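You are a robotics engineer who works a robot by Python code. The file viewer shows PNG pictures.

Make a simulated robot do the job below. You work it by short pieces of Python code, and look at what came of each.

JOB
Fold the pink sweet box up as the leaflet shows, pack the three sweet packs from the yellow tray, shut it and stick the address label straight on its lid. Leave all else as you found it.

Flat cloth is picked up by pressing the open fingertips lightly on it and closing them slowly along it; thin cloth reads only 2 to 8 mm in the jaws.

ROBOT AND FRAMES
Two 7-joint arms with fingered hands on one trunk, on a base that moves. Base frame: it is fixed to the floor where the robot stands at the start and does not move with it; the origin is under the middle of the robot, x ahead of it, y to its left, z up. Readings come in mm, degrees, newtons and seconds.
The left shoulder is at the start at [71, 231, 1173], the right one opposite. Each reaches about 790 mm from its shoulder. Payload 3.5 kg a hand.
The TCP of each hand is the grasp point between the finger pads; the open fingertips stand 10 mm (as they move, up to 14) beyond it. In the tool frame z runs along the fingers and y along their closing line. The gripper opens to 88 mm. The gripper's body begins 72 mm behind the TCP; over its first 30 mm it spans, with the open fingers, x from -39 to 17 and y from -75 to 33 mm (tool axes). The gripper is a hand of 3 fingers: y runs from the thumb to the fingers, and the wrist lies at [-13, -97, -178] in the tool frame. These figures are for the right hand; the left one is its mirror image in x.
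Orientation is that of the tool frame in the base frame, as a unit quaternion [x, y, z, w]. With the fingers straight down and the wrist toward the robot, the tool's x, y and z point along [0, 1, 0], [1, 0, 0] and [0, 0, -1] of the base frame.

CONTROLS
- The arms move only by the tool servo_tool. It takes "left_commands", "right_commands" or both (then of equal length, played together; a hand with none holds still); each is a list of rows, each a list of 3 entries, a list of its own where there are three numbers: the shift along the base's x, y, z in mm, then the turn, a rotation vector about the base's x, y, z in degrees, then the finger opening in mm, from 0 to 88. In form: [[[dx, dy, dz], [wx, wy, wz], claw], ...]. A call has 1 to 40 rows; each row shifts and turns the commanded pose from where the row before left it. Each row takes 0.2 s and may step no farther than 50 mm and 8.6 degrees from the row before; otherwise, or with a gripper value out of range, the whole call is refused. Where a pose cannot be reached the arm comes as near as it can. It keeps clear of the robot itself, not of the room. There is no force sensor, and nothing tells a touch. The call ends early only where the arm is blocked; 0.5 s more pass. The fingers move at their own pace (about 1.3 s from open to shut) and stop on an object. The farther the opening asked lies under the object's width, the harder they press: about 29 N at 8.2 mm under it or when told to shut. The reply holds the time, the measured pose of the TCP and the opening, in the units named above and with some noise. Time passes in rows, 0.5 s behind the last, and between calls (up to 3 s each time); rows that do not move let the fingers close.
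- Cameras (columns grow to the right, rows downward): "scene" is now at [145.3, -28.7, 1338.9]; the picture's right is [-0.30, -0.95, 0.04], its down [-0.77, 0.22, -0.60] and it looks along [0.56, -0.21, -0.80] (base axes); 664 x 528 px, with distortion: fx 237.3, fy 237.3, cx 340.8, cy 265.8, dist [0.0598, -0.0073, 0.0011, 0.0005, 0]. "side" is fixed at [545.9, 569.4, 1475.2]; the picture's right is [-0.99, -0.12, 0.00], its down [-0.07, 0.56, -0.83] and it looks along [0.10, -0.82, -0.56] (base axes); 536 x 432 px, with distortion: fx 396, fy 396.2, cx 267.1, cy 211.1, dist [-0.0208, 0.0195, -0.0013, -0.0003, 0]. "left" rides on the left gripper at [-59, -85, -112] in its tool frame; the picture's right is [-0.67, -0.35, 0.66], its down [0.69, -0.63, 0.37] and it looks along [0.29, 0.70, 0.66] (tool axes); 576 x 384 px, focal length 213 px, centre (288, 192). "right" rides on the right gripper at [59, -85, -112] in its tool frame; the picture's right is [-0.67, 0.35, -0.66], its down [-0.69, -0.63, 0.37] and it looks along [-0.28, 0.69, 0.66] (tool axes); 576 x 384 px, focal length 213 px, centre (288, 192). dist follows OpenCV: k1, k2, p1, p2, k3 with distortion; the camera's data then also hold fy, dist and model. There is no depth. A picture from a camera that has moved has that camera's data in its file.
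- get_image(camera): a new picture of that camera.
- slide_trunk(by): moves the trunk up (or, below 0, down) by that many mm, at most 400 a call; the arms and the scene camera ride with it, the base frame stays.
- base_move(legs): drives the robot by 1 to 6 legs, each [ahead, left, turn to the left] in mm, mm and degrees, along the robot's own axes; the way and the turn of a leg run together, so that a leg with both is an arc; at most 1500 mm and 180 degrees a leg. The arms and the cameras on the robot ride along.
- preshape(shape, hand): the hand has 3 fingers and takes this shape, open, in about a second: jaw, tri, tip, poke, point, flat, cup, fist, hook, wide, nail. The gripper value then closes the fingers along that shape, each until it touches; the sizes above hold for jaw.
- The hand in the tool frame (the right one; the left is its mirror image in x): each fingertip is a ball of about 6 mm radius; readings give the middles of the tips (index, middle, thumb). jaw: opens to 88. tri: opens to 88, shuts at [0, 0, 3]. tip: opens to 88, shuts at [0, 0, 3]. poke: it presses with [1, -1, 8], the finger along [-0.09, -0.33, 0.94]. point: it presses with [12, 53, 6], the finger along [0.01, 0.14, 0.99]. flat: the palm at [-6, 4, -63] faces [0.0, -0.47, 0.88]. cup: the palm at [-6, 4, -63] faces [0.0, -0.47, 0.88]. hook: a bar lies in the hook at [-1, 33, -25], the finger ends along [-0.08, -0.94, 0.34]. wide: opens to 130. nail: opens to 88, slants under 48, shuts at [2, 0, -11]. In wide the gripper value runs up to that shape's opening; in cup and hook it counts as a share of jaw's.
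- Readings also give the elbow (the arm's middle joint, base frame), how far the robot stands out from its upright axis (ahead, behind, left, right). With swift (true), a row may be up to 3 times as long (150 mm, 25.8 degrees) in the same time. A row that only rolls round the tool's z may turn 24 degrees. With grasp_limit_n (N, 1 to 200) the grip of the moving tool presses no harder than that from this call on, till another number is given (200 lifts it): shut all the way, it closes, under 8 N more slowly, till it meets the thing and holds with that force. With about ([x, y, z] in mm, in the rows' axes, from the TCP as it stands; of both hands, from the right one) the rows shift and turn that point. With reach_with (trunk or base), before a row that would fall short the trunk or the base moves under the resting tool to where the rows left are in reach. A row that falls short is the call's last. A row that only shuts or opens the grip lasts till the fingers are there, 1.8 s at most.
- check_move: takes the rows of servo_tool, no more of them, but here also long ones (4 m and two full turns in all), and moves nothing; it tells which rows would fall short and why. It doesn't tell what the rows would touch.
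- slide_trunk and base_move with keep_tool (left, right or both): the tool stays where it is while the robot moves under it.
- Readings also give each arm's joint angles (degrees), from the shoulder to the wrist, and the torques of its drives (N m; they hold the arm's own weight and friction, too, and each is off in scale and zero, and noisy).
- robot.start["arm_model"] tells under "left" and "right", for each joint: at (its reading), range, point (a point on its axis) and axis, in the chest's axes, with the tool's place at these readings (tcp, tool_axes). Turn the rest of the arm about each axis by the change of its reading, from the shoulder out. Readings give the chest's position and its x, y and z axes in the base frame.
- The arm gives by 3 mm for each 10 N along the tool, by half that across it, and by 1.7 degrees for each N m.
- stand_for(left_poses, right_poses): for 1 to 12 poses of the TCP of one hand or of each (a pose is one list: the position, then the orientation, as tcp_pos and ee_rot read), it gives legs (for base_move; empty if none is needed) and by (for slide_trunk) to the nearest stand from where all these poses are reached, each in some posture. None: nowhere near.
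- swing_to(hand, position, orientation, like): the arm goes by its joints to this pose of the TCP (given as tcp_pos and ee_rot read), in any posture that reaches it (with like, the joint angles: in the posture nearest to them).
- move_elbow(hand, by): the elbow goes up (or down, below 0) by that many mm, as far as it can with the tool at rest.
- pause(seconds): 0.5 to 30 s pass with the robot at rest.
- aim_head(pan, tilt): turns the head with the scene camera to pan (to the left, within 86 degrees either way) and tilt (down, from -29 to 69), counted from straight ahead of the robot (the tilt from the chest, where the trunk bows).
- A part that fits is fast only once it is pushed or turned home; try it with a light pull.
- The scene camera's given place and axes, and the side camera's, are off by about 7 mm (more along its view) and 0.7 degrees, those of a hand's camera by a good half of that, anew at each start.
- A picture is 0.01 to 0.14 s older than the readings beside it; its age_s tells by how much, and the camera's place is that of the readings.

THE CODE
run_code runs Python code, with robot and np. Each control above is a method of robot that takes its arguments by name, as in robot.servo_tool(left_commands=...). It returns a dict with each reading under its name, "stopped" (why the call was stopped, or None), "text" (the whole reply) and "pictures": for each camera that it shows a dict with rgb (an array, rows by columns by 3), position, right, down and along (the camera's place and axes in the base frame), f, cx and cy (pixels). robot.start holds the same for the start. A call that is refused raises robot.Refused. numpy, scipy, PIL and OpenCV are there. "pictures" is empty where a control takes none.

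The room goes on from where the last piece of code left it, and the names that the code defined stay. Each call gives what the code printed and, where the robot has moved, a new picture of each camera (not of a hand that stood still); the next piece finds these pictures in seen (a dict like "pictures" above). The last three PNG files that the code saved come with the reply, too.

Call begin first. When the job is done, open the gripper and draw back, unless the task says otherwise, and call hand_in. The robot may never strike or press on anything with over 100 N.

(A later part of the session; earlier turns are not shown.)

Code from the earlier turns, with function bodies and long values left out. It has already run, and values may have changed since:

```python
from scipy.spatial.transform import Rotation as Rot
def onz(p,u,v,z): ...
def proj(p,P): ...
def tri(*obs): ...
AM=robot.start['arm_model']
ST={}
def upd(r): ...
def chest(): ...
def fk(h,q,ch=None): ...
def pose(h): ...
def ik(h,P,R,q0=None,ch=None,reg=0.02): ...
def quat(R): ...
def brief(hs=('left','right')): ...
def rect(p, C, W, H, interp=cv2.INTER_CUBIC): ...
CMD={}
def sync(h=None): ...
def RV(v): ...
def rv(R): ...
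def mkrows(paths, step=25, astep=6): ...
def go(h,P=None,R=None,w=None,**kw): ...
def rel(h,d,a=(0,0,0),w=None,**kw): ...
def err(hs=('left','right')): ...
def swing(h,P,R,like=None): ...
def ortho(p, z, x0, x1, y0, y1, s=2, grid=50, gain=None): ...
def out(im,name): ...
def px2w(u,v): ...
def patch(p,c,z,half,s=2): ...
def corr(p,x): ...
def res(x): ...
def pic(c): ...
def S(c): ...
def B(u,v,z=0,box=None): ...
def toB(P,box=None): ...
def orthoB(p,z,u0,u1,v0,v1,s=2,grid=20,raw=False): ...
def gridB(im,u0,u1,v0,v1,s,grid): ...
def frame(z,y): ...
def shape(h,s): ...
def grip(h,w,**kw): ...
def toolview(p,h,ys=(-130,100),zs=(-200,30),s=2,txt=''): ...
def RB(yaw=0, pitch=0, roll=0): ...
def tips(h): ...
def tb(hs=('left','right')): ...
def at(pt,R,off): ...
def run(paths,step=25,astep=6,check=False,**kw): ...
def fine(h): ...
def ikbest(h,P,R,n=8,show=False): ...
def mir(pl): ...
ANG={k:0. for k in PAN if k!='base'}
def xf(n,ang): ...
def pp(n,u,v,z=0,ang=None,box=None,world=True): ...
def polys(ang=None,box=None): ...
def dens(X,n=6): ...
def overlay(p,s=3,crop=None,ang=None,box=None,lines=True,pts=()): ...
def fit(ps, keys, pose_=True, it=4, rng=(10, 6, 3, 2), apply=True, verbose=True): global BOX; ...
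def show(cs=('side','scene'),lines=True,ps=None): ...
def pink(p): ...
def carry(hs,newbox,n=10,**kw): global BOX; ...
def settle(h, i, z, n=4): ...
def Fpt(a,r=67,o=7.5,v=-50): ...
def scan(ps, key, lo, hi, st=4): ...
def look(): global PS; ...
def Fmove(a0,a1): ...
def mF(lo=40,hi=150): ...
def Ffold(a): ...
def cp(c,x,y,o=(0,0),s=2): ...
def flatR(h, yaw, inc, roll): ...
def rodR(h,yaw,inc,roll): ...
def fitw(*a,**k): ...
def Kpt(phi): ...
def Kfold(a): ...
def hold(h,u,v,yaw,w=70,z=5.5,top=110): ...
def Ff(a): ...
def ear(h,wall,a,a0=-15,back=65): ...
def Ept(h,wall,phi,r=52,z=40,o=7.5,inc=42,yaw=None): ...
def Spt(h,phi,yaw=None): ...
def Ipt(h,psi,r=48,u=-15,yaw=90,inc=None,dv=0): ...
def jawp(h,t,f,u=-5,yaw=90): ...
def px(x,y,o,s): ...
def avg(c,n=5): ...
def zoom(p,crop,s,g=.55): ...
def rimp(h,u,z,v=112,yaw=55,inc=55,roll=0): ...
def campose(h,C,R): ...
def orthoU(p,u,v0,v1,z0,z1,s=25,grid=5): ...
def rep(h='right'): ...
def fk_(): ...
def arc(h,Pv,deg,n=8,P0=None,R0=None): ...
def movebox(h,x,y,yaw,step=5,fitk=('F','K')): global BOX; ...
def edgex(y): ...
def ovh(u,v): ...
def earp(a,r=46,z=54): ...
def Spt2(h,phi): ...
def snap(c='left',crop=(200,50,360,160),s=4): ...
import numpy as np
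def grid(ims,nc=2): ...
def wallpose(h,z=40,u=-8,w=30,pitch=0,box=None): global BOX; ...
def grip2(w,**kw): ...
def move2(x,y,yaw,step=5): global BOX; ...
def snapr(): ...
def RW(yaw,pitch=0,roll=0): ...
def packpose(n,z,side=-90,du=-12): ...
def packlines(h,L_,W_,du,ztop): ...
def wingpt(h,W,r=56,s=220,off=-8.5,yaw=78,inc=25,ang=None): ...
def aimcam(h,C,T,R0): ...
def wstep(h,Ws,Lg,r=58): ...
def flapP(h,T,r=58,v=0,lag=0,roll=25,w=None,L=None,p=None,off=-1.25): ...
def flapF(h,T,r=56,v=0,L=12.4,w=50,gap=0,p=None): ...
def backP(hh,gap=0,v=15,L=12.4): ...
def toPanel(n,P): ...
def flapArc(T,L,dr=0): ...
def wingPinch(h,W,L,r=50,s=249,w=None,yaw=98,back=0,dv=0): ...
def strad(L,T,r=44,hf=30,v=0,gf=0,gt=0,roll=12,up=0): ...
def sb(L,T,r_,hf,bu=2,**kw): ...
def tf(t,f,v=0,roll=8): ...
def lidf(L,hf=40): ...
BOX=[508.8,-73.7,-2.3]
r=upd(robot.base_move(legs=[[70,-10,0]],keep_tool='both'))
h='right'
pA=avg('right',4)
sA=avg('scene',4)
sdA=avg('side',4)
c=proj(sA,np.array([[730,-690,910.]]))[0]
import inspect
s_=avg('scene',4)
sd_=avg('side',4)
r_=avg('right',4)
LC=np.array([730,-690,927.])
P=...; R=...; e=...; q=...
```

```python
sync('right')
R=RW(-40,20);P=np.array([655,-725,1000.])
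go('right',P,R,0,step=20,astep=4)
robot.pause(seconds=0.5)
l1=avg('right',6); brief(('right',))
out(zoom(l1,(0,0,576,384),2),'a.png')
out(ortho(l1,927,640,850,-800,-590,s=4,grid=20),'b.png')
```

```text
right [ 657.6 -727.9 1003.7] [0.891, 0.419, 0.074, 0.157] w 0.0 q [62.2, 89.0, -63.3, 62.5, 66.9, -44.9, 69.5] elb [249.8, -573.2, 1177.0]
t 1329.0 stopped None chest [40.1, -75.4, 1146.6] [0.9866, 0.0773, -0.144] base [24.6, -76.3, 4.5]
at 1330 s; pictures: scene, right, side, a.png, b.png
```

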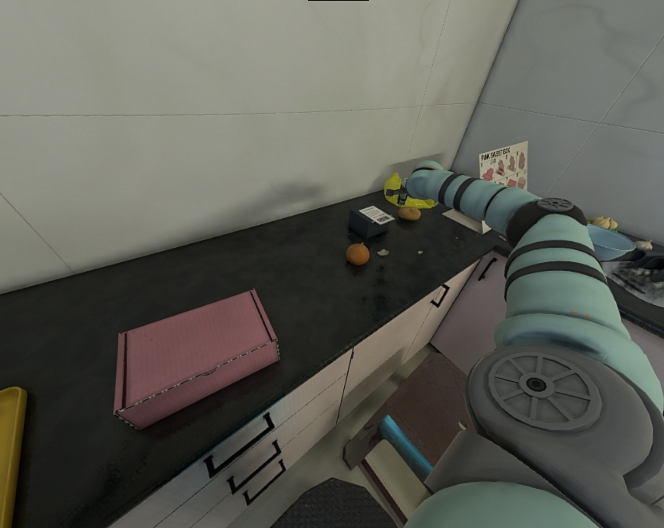

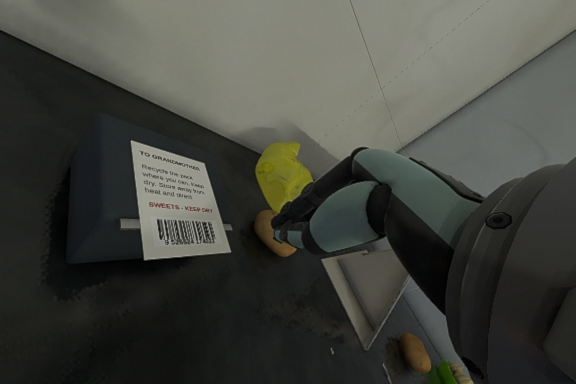

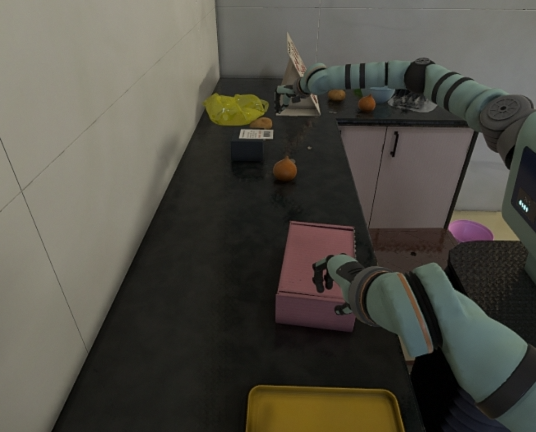

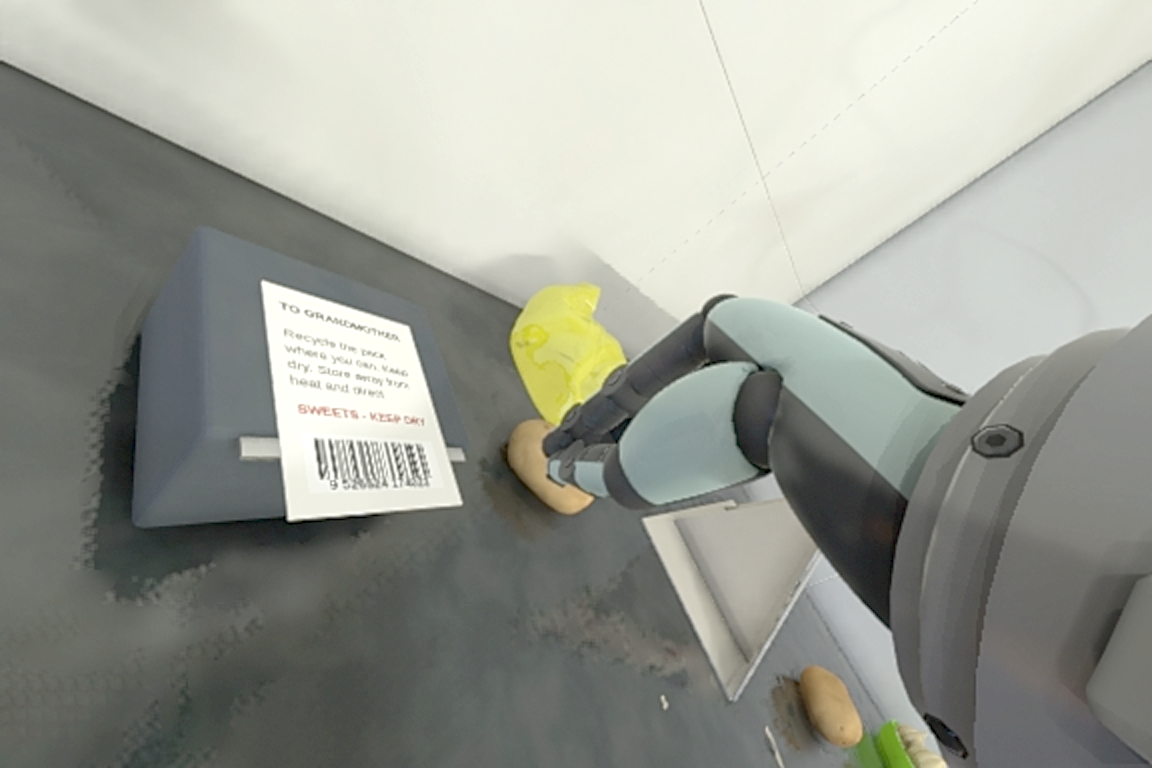

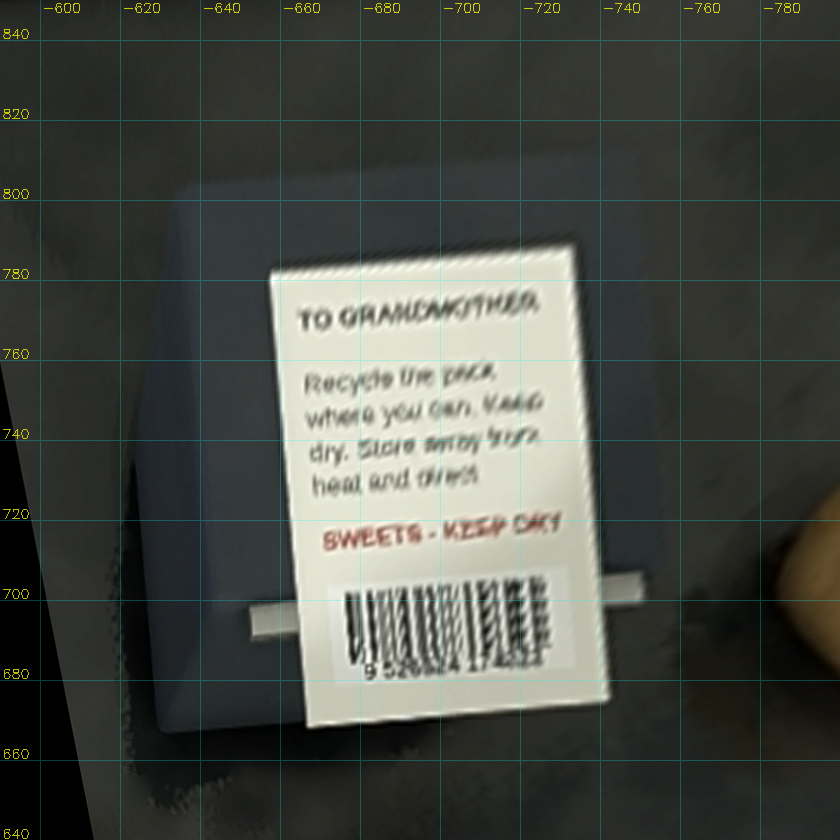

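```python
from scipy.ndimage import map_coordinates
def quadfit(p,c0,rng=3,ch=None,show=False,segs=None):
    g=p['rgb'].astype(float).mean(2) if ch is None else ch(p['rgb'].astype(float))
    c=np.array(c0,float)
    for it in range(3):
        L=[]
        cen=c.mean(0)
        for i in range(4):
            a,b=c[i],c[(i+1)%4];t=(b-a)/np.linalg.norm(b-a);n=np.array([-t[1],t[0]])
            if n@(a-cen)<0:n=-n
            pts=[]
            lo,hi=(0.08,.92) if segs is None else segs[i]
            for s in np.linspace(lo,hi,30):
                m=a+(b-a)*s;ds=np.arange(-rng,rng+.01,.1)
                v=map_coordinates(g,[m[1]+ds*n[1],m[0]+ds*n[0]],order=1)
                gr=-(v[10:]-v[:-10]);k=np.argmax(gr);w=np.clip(gr-gr[k]*.6,0,None)
                d=((ds[10:]+ds[:-10])/2*w).sum()/w.sum();pts.append(m+d*n)
            pts=np.array(pts)
            for _ in range(3):
                mu=pts.mean(0);u_,s_,vt=np.linalg.svd(pts-mu);nn=vt[1];r=(pts-mu)@nn
                pts=pts[np.abs(r)<max(.3,2*r.std())]
            L.append((nn,nn@mu))
        c=np.array([np.linalg.solve(np.array([L[i-1][0],L[i][0]]),[L[i-1][1],L[i][1]]) for i in range(4)])
    return c
c1=quadfit(l1,np.array([(262,281),(409,327),(461,504),(287,519)])/2-.25);print(c1.round(1))
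print([onz(l1,*c,927).round(1) for c in c1])
R=RW(-25,48);P=np.array([625,-735,965.])
q,e=ik('right',P,R);print(q.round(),e)
go('right',P,R,0,step=20,astep=4)
robot.pause(seconds=0.5)
l2=avg('right',6); brief(('right',))
out(zoom(l2,(0,0,576,384),2),'a.png')
out(ortho(l2,927,640,850,-800,-590,s=4,grid=20),'b.png')
```

```text
[[130.2 139.6]
 [203.9 162.8]
 [230.9 251.9]
 [143.8 259.7]]
[array([ 781.9, -657.3,  927. ]), array([ 788.3, -732.8,  927. ]), array([ 674.8, -742.2,  927. ]), array([ 668.3, -666.8,  927. ])]
[ 11.  62.  12.  72.  11. -17.  57.] 0.03727012982095176
right [ 624.5 -739.8  966.6] [0.771, 0.489, 0.218, 0.345] w 0.0 q [17.9, 89.2, -32.5, 73.8, -30.6, -29.1, 145.8] elb [180.5, -600.5, 1125.2]
t 1331.5 stopped None chest [41.5, -75.2, 1143.3] [0.9861, 0.0774, -0.147] base [24.6, -76.3, 4.5]
at 1332 s; pictures: scene, right, side, a.png, b.png
```

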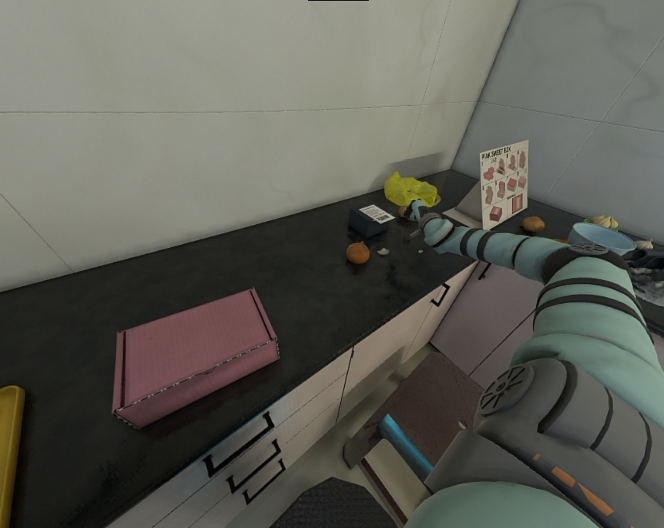

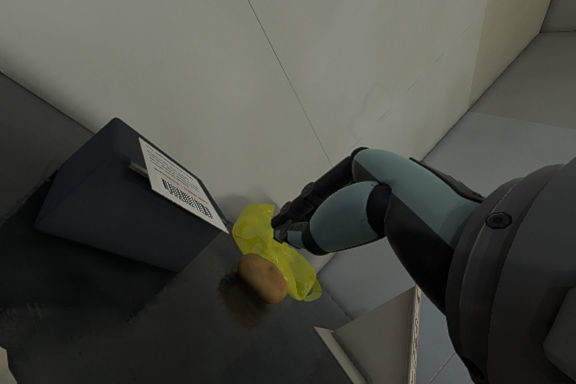

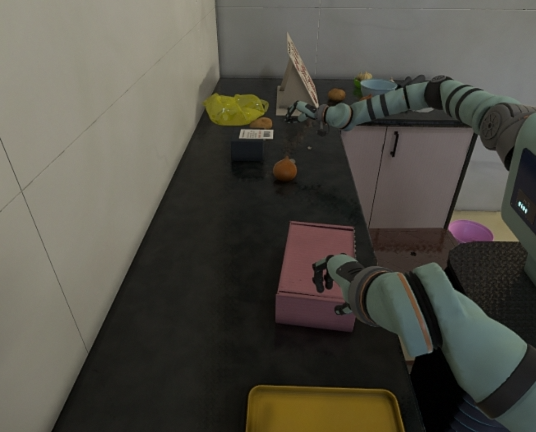

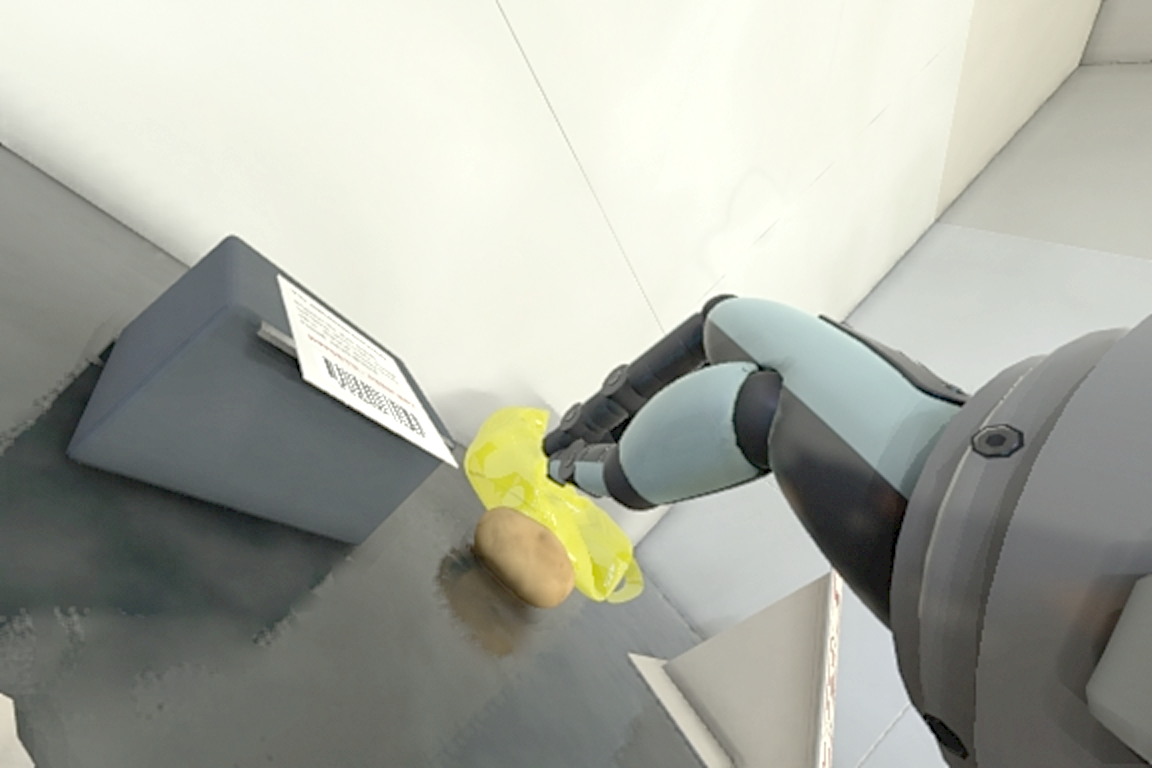

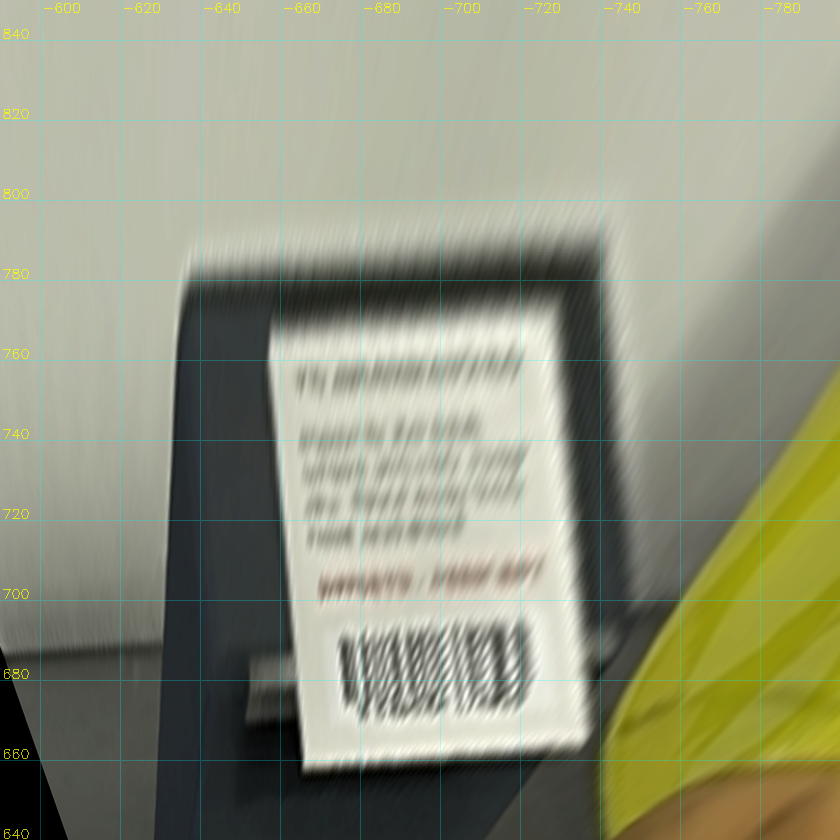

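```python
c2=quadfit(l2,np.array([(278,275),(396,360),(457,467),(303,378)])/2-.25,rng=2);print(c2.round(1))
LCn=[]
for a,b in zip(c1,c2):
    X,e=tri((l1,*a),(l2,*b));LCn.append(X);print(X,e)
LCn=np.array(LCn)
print([round(np.linalg.norm(LCn[i]-LCn[(i+1)%4]),1) for i in range(4)])
h=lambda *a:np.array(a)/2-.25
print('bar left front top',tri((l1,*h(242,455)),(l2,*h(258,331))))
print('bar left back',tri((l1,*h(240,437)),(l2,*h(262,321))))
print('holder bottom front left',tri((l1,*h(134,525)),(l2,*h(68,455))))
print('holder back top left',tri((l1,*h(203,229)),(l2,*h(232,236))))
print('bottom FL, FR on counter',onz(l2,*h(68,455),849.5),onz(l2,*h(356,544),849.5))
print(l1['position'],l2['position'])
out(zoom(l2,(100,110,250,250),7),'a.png');out(zoom(l1,(100,120,250,275),7),'b.png')
del h
```

```text
[[137.9 136. ]
 [195.8 178.8]
 [229.9 234.4]
 [151.8 188.9]]
[ 786.2 -658.9  923.5] [0.3, 0.3]
[ 792.7 -736.1  923.6] [0.3, 0.3]
[ 676.8 -747.1  922.7] [0.8, 0.8]
[ 670.1 -669.2  922.9] [0.6, 0.6]
[np.float64(77.5), np.float64(116.4), np.float64(78.2), np.float64(116.6)]
bar left front top (array([ 695.7, -655.7,  920.1]), [0.2, 0.2])
bar left back (array([ 701.8, -654.8,  922. ]), [0.8, 0.8])
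holder bottom front left (array([ 702.5, -645.2,  849.4]), [0.8, 0.8])
holder back top left (array([ 809.8, -637.3,  920.3]), [0.4, 0.4])
bottom FL, FR on counter [ 702.6 -646.   849.5] [ 711.8 -761.1  849.5]
[ 599.5 -601.5 1077.8] [ 520.  -623.   972.2]
at 1332 s; pictures: a.png, b.png
```

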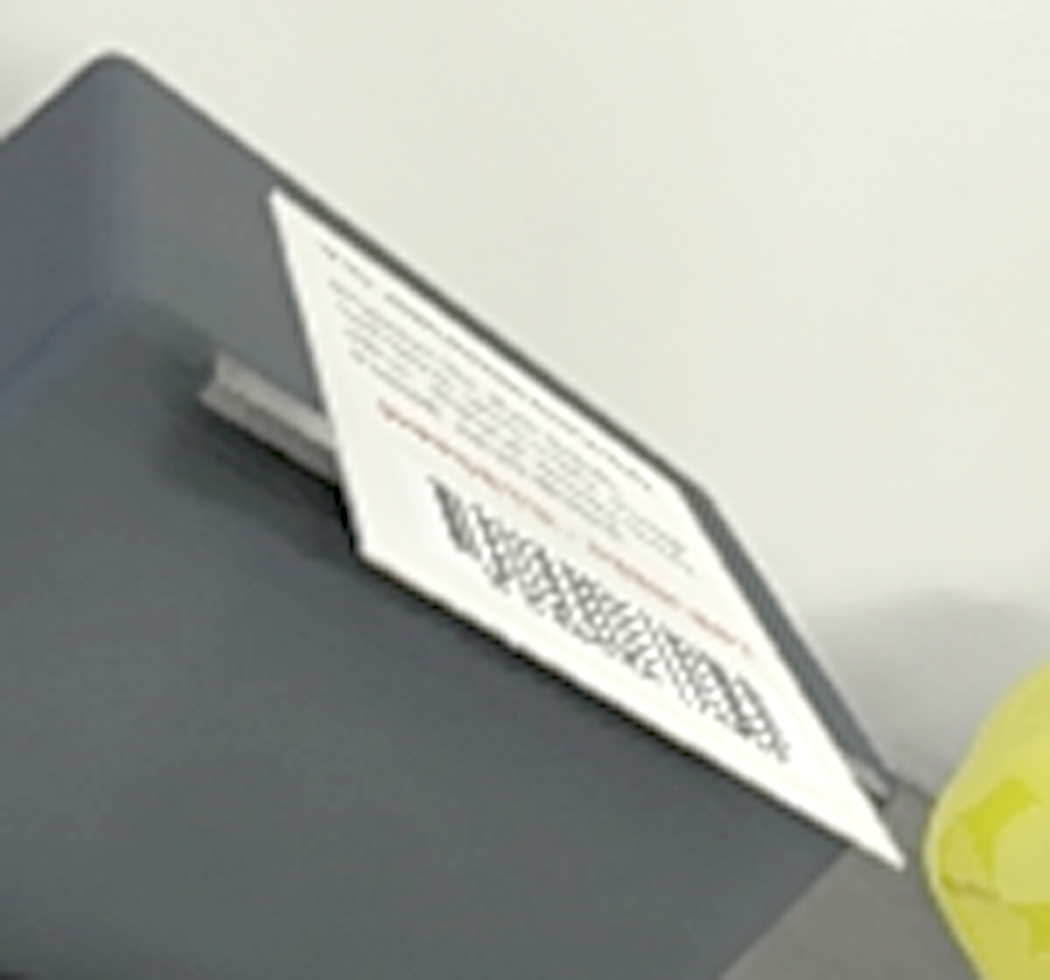

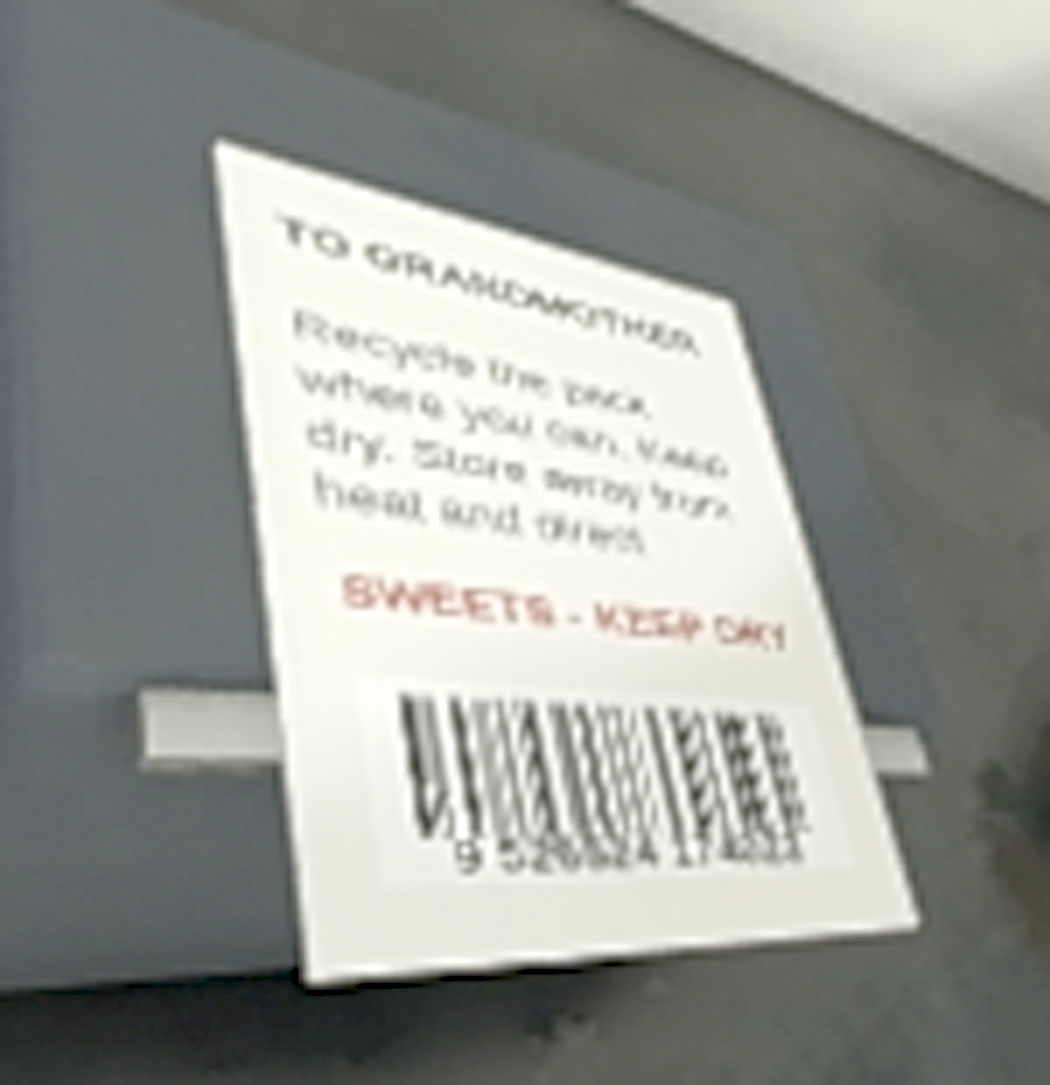

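```python
print(AM['right']['range'])
LYAW=np.degrees(np.arctan2(*((LCn[0]+LCn[1]-LCn[2]-LCn[3])[[1,0]])));print(LYAW)
LNEAR=(LCn[2]+LCn[3])/2
def Rz(a): return Rot.from_euler('z',a,degrees=True).as_matrix()
def Ry(a): return Rot.from_euler('y',a,degrees=True).as_matrix()
def Rx(a): return Rot.from_euler('x',a,degrees=True).as_matrix()
TU=np.array([[0,0,1],[-1,0,0],[0,-1,0.]])  # columns: x=right, y=down, z=forward
print(np.linalg.det(TU))
RL=Rz(LYAW)
for d in (10,0,-15,-30,-45,-60):
    R=RL@Rz(d)@TU;P=LNEAR+RL@[11,0,0]
    print(d,ikbest('right',P,R,n=14))
```

```text
[[-66.0, 170.0], [-23.0, 147.0], [-147.0, 147.0], [2.0, 144.0], [-164.0, 164.0], [-164.0, 164.0], [-172.0, 172.0]]
5.245639515821105
1.0
10 [  61.    67.5  -90.    12.2  -13.    62.  -100.4]
0 [ 41.7  69.1 -23.9  34.5 128.  -49.  138.3]
-15 [ 49.7  81.4 -63.1  53.7 120.8 -19.  169. ]
-30 [  40.4   75.7  -39.6   60.5   61.9  -34.9 -130. ]
-45 [  47.8   72.8  -46.6   60.2   50.1  -49.9 -101. ]
-60 [ 57.1  66.8 -54.5  52.2  50.  -63.7 -84.3]
at 1332 s; pictures: none, as the robot has not moved
```

```python
rng_=np.random.default_rng(0)
def ikall(h,P,R,n=14,ch=None):
    rg=np.array(AM[h]['range']);S=[]
    for k in range(n):
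        q0=np.r_[50,70,-40,80,rng_.uniform(-150,150),rng_.choice([-50,50]),rng_.uniform(-160,160)]
        q,e=ik(h,P,R,q0=q0,ch=ch,reg=0.02)
        if e<1 and not any(np.abs(q-s).max()<35 for s in S): S.append(q)
    return S
def chat(x,y,a):
    c,C=chest();b=ST['robot x, y, heading'];Q=Rz(a-b[2])
    return (Q@(c-[b[0],b[1],0])+[x,y,0],Q@C)
for d in (0,-15,-30):
    R=RL@Rz(d)@TU;P=LNEAR+RL@[11,0,0]
    print('pick',d)
    for q in ikall('right',P,R): print('   ',q.round(),fk('right',q)[2][3].round())
    R2=Rz(BOX[2])@Ry(14)@Rz(d)@TU;P2=B(-44,-10,103)
    for b in [(-60,0,0),(-100,120,0)]:
        print(' place',b)
        for q in ikall('right',P2,R2,ch=chat(*b)): print('   ',q.round(),fk('right',q,chat(*b))[2][3].round())
```

```text
pick 0
    [ 65.  77. -99.  35.  -0.  39. -90.] [ 291. -551. 1124.]
    [  65.   77.  -98.   35. -161.  -39.  111.] [ 291. -551. 1123.]
    [ 48.  74. -51.  35. 153. -42. 130.] [ 273. -557. 1090.]
    [ 40.  63.  -0.  34. 107. -57. 143.] [ 274. -543. 1045.]
    [ 44.  72. -37.  35. -64.  45. -69.] [ 271. -556. 1078.]
    [ 45.  50.  41.  35.  71. -73. 143.] [ 299. -511. 1021.]
 place (-60, 0, 0)
    [ 126.   36. -124.  118. -142.   63.  109.] [ 283. -254. 1304.]
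    [  81.   44.  -73.  118.   77. -110.  -51.] [ 292. -349. 1108.]
    [ 62.  34. -52. 118. 161. 129.  29.] [ 264. -333. 1008.]
    [  32.  -20.  -11.  116.   17. -128. -125.] [ 120. -115.  889.]
 place (-100, 120, 0)
    [ 92.  66. -91. 119.  68. -76. -68.] [ 204. -309. 1189.]
    [ 42.  35. -23. 117. 161. 122.   3.] [ 156. -254.  948.]
    [  76.   64.  -72.  119. -161.   87.   56.] [ 196. -321. 1135.]
pick -15
    [ 50.  82. -64.  54. 121. -19. 169.] [ 258. -571. 1118.]
    [ 39.  77. -39.  53. -92.  28. -16.] [ 248. -571. 1087.]
    [  77.   82. -113.   54.   14.   11.  -76.] [ 287. -554. 1162.]
    [ 37.  45.  34.  53.  58. -65. 169.] [ 279. -500.  980.]
    [ 58.  31.  79.  54. 161.  77. -79.] [ 352. -426. 1001.]
 place (-60, 0, 0)
    [  99.   37.  -92.  110. -161.  110.   79.] [ 313. -290. 1182.]
    [ 75.  32. -65. 110. 161. 140.  42.] [ 296. -302. 1060.]
    [ 143.   13. -141.  109. -112.   46.  126.] [ 236. -121. 1342.]
    [  91.   37.  -82.  110.   89. -120.  -30.] [ 311. -300. 1141.]
 place (-100, 120, 0)
    [ 57.  43. -44. 113. 161. 129.  27.] [ 201. -266. 1017.]
    [ 93.  57. -91. 114.  78. -96. -50.] [ 232. -273. 1181.]
    [  99.   57.  -98.  114. -156.   91.   78.] [ 234. -265. 1204.]
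pick -30
    [  47.   79.  -54.   61.   63.  -30. -125.] [ 259. -569. 1106.]
    [  42.   77.  -43.   61. -135.   34.   34.] [ 255. -568. 1090.]
    [  66.   83.  -88.   61. -129.   20.   59.] [ 277. -561. 1146.]
    [ 52.  27.  64.  61.  18. -67. 169.] [ 338. -412.  970.]
 place (-60, 0, 0)
    [ 83.  26. -71.  99. 159. 152.  45.] [ 310. -262. 1087.]
    [ 108.   28. -101.   99. -148.  111.   89.] [ 314. -232. 1213.]
    [  99.   29.  -90.   99.  103. -124.  -16.] [ 319. -250. 1170.]
    [  42.  -20.  -17.   97.    8. -143.  -85.] [ 155. -103.  914.]
 place (-100, 120, 0)
    [ 65.  39. -53. 105. 149. 146.  28.] [ 229. -234. 1037.]
    [ 42. -12.  -1. 103.  90. 131. -23.] [132. -30. 903.]
    [  83.   48.  -77.  105.   89. -124.  -33.] [ 248. -243. 1127.]
    [  98.   48.  -95.  105. -159.  108.   77.] [ 254. -228. 1189.]
    [ 111.   45. -113.  105.   92.  -92.  -34.] [ 254. -197. 1244.]
at 1332 s; pictures: none, as the robot has not moved
```

```python
sync('right')
go('right',[600,-690,1060],RW(-25,50),0,step=20,astep=4)
DL=-25
RP=RL@Rz(DL)@TU;PP=LNEAR+RL@[11,0,0]
Ppre=PP-RP[:,2]*70
for P in (Ppre+[0,0,100],Ppre,PP):
    q,e=ik('right',P,RP,q0=[47,79,-54,60,70,-26,-135]);print(P.round(),q.round(),round(e,2))
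q,e=ik('right',Ppre+[0,0,100],RP,q0=[47,79,-54,60,70,-26,-135])
swing('right',Ppre+[0,0,100],RP,like=q)
brief()
```

```text
[ 619. -683. 1023.] [  42.  104.  -54.   89.   71.  -30. -119.] 0.01
[ 619. -683.  923.] [  26.   91.  -42.   83.   50.  -27. -109.] 0.03
[ 684. -707.  923.] [  46.   80.  -55.   59.   74.  -25. -141.] 0.01
left [ 498.5  153.3 1050.4] [0.946, 0.274, 0.047, 0.167] w 25.3 q [51.4, 78.1, -29.2, 112.9, 125.1, -56.7, -8.5] elb [192.9, 445.6, 1125.1]
right [ 618.  -683.9 1022.4] [0.407, -0.577, 0.578, -0.409] w 0.0 q [41.6, 104.6, -53.3, 89.4, 69.7, -29.7, -117.9] elb [180.4, -594.6, 1210.2]
t 1337.7 stopped None chest [40.2, -75.0, 1145.8] [0.9864, 0.0773, -0.1454] base [24.6, -76.3, 4.5]
at 1338 s; pictures: scene, right, side
```

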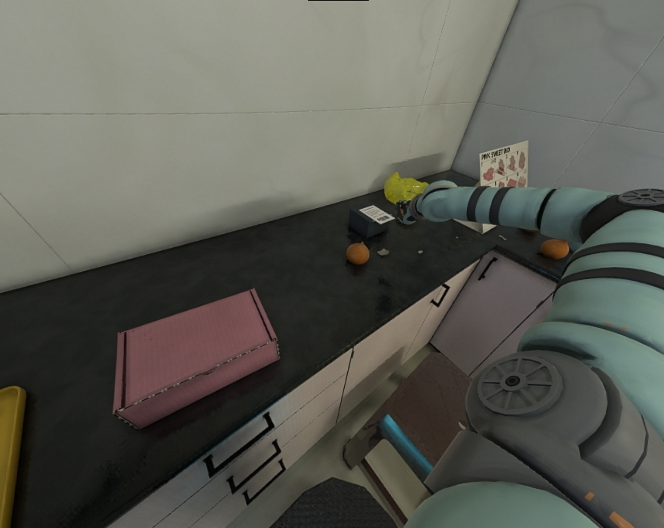

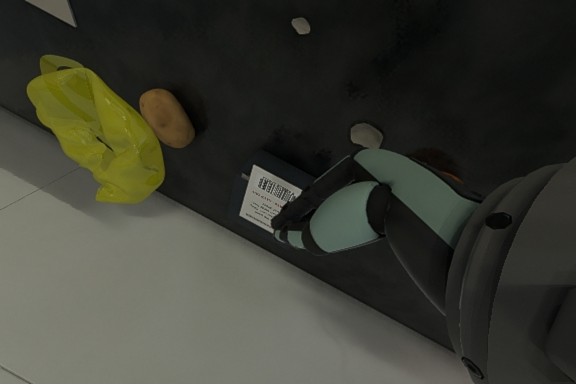

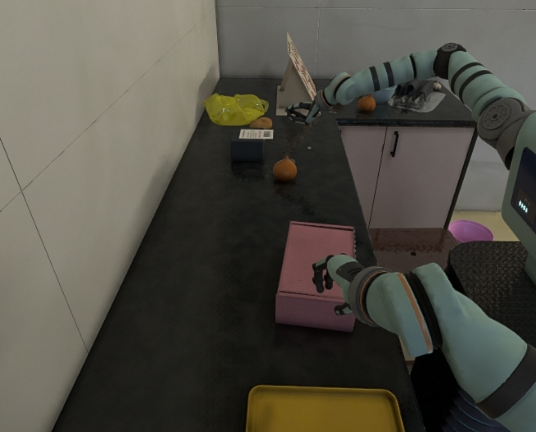

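```python
print(ST['right_fingertips'])
grip('right',12);print(ST['right_width'],ST['right_fingertips'])
grip('right',28);print(ST['right_width'],ST['right_fingertips'])
sync('right')
go('right',PP-RP[:,2]*45+[0,0,40],RP,28,step=15)
go('right',PP-RP[:,2]*40,RP,28,step=10)
fine('right');brief(('right',));print(CMD['right'][0], rv(pose('right')[1]@RP.T))
l3=avg('right',6);sd3=avg('side',5);s3=avg('scene',4)
out(overlay(l3,s=4,crop=(160,100,420,330),lines=False,pts=list(LCn)+list(tips('right'))),'a.png')
out(grid([zoom(sd3,(215,90,335,190),7),zoom(s3,(330,175,450,275),7)],2),'b.png')
```

```text
[[4.7, 1.5, 2.8], [-8.9, 0.6, 3.6], [-1.0, -2.9, 1.6]]
10.8 [[5.7, 12.4, 2.4], [-8.3, 11.3, 3.7], [0.2, -12.3, 3.0]]
26.6 [[5.4, 19.7, 2.9], [-9.9, 19.3, 2.7], [0.1, -19.5, 3.1]]
right [ 647.1 -692.3  921. ] [-0.404, 0.581, -0.578, 0.406] w 27.0 q [38.5, 88.4, -53.3, 75.4, 55.7, -25.0, -115.2] elb [216.8, -588.3, 1135.7]
t 1342.9 stopped None chest [40.2, -75.0, 1145.8] [0.9864, 0.0773, -0.1454] base [24.6, -76.3, 4.5]
[ 646.8 -693.6  922.8] [ 0.3  0.  -0.3]
at 1343 s; pictures: scene, right, side, a.png, b.png
```

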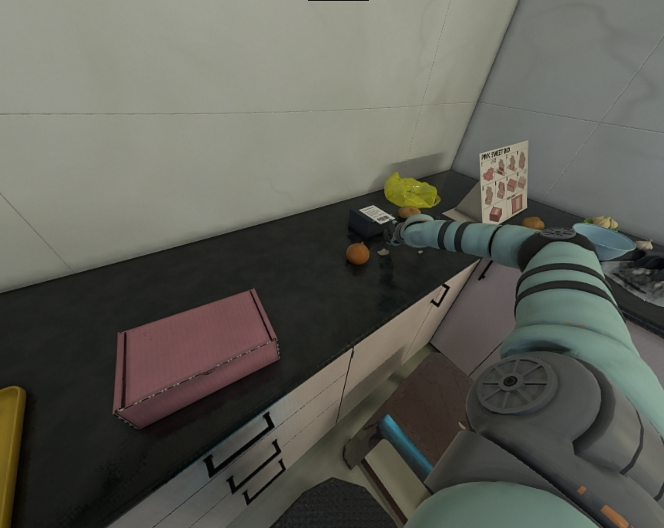

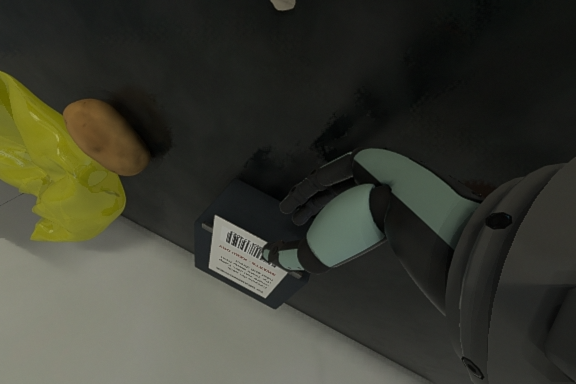

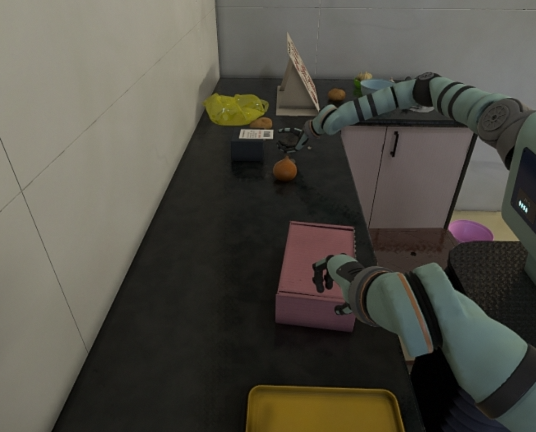

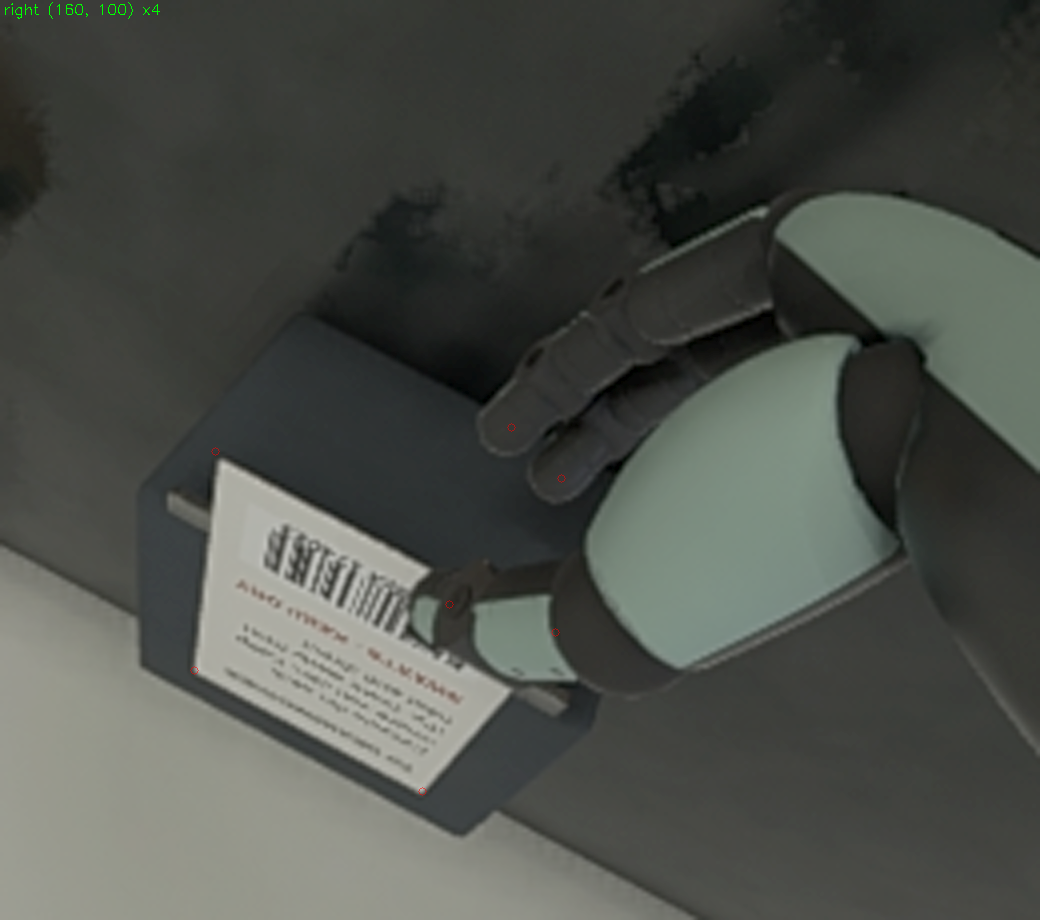

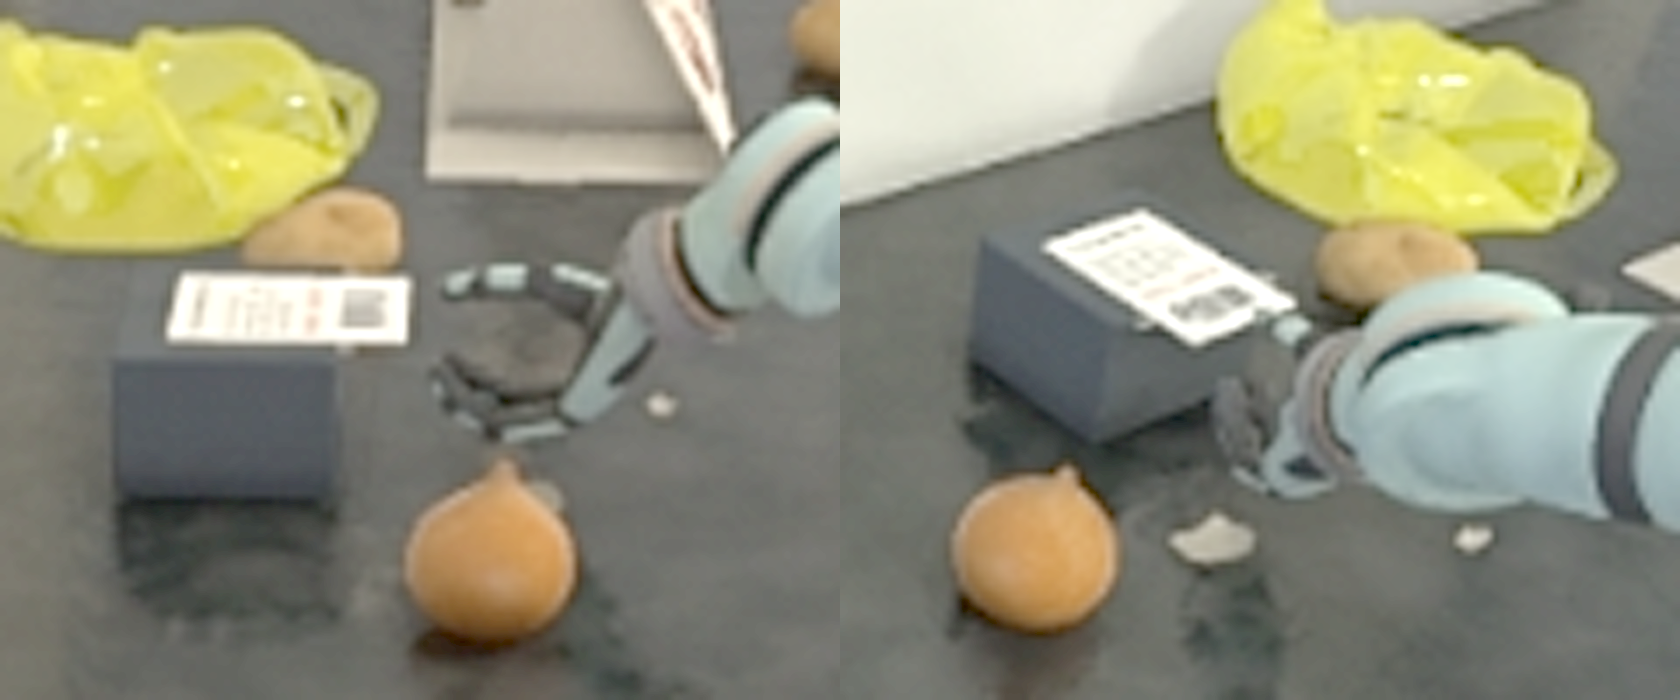

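```python
go('right',PP-RP[:,2]*15+[0,0,1],RP,22,step=8)
go('right',PP+[0,0,1],RP,22,step=5)
robot.pause(seconds=.5);upd(robot.pause(seconds=.5))
brief(('right',));print(CMD['right'][0].round(1))
print('tips in label frame',((tips('right')-LNEAR)@RL).round(1))
l4=avg('right',6);sd4=avg('side',5);s4=avg('scene',4)
out(overlay(l4,s=4,crop=(160,120,420,350),lines=False,pts=list(LCn)+list(tips('right'))),'a.png')
out(grid([zoom(sd4,(215,90,335,190),7),zoom(s4,(330,175,450,275),7)],2),'b.png')
```

```text
right [ 685.5 -706.   923.6] [-0.404, 0.581, -0.577, 0.407] w 22.2 q [48.4, 81.4, -59.0, 60.8, 72.3, -23.6, -135.9] elb [252.3, -571.4, 1120.6]
t 1346.5 stopped None chest [40.4, -74.9, 1145.8] [0.9863, 0.0773, -0.1456] base [24.6, -76.3, 4.5]
[ 684.4 -707.1  923.8]
tips in label frame [[ 12.7  -4.5 -16.2]
 [ 19.5   7.7 -15.5]
 [ 13.9   0.   18.7]]
at 1346 s; pictures: scene, right, side, a.png, b.png
```

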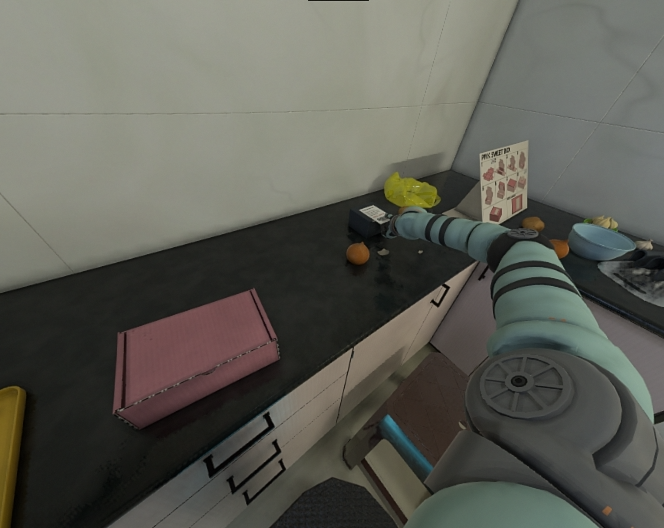

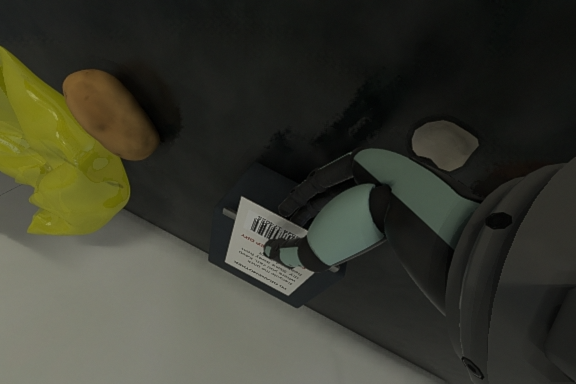

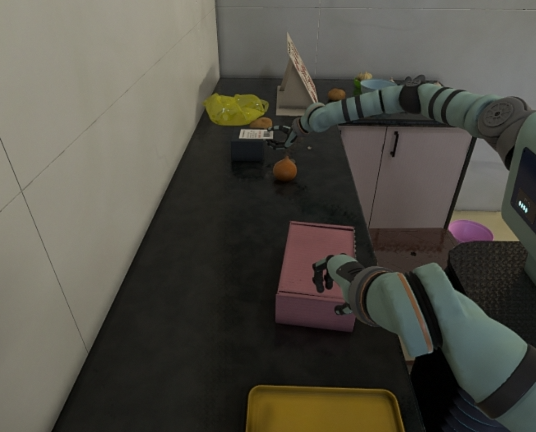

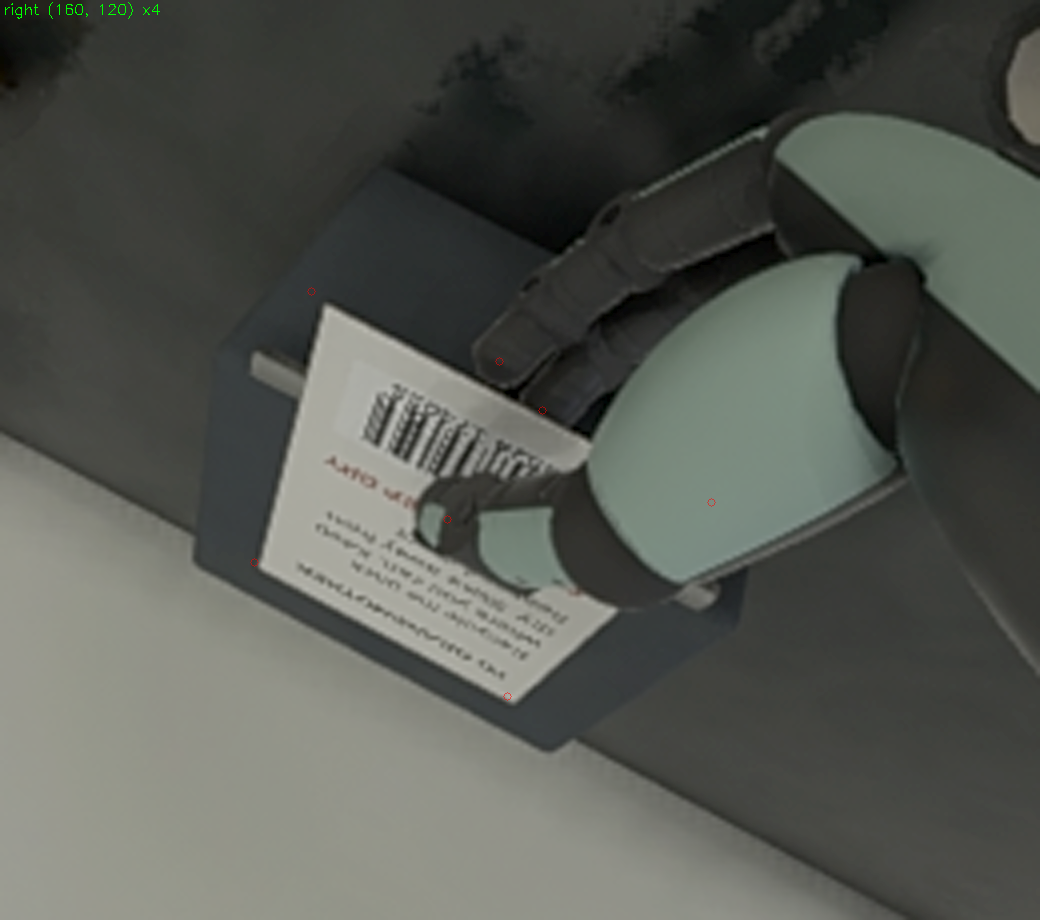

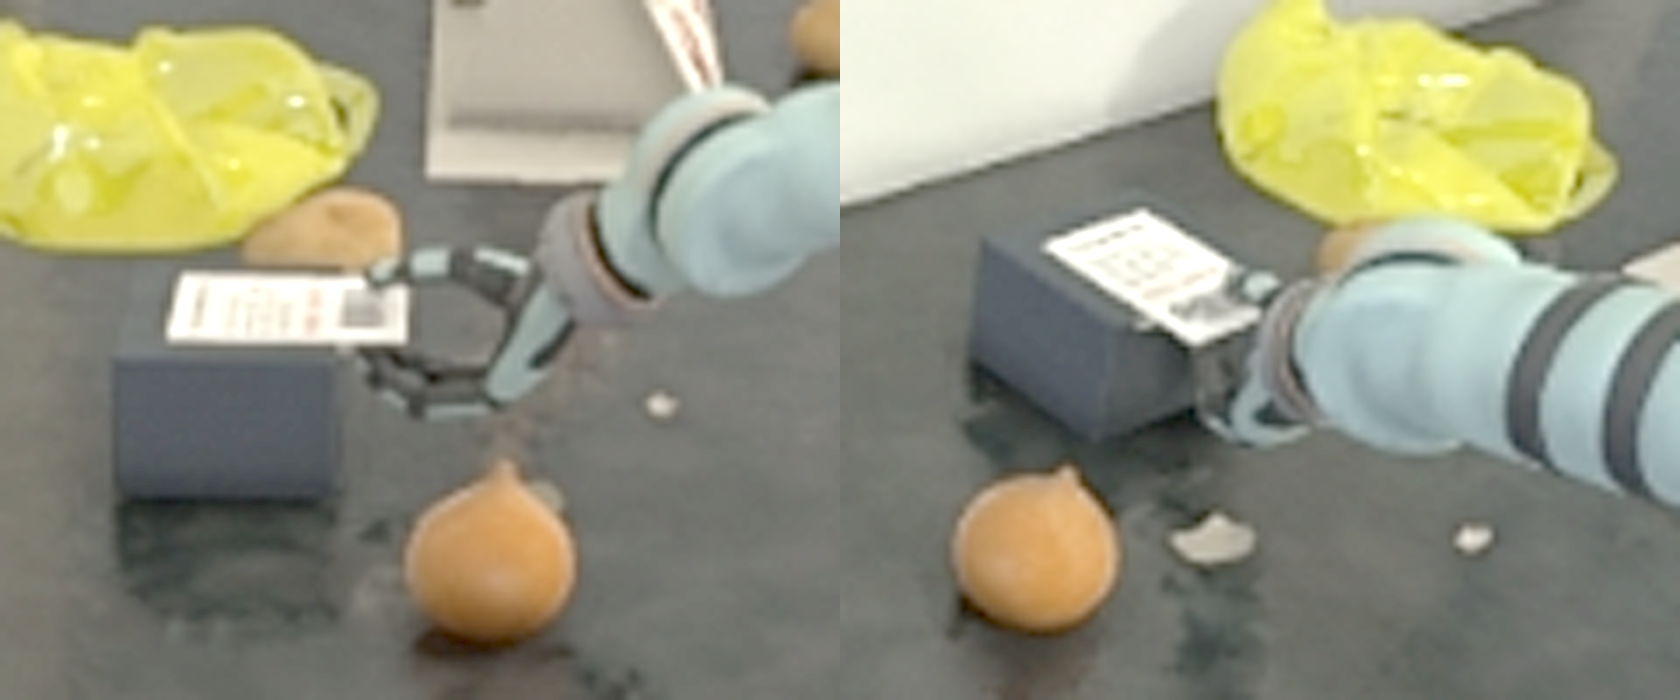

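```python
c4=quadfit(l4,np.array([(514,703),(259,567),(326,304),(720,515)])/4+[160,120]-.4,rng=2,segs=[(.08,.92),(.08,.92),(.05,.35),(.6,.92)]);print(c4.round(1))
for z in (921,923,925): print(z,[((onz(l4,*c,z)-LNEAR)@RL).round(1)[:2].tolist() for c in c4])
P=CMD['right'][0]-RL[:,0]*1.0
go('right',P,RP,14,step=5,grasp_limit_n=10)
grip('right',8);print(ST['right_width'])
grip('right',0);print(ST['right_width'],ST['right_fingertips'])
upd(robot.pause(seconds=.5));brief(('right',))
l5=avg('right',6);sd5=avg('side',5);s5=avg('scene',4)
out(overlay(l5,s=4,crop=(160,120,420,350),lines=False,pts=list(LCn)+list(tips('right'))),'a.png')
out(grid([zoom(sd5,(215,90,335,190),7),zoom(s5,(330,175,450,275),7)],2),'b.png')
```

```text
[[288.  295.3]
 [224.2 261.7]
 [240.9 195.5]
 [341.3 248. ]]
921 [[125.0, 42.4], [125.4, -38.2], [3.4, -36.8], [3.6, 43.4]]
923 [[119.7, 41.4], [120.2, -37.4], [0.8, -36.1], [1.0, 42.4]]
925 [[114.5, 40.4], [114.9, -36.7], [-1.9, -35.4], [-1.6, 41.4]]
7.0
0.0 [[4.0, 3.5, 2.9], [-8.5, 3.7, 3.5], [0.4, -6.4, 2.1]]
right [ 683.3 -705.3  924.4] [-0.404, 0.581, -0.578, 0.406] w 0.0 q [48.4, 81.5, -59.0, 61.1, 72.1, -23.7, -135.5] elb [254.3, -573.4, 1119.5]
t 1349.4 stopped None chest [40.4, -74.7, 1145.9] [0.9863, 0.0773, -0.1455] base [24.6, -76.3, 4.5]
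at 1349 s; pictures: scene, right, side, a.png, b.png
```

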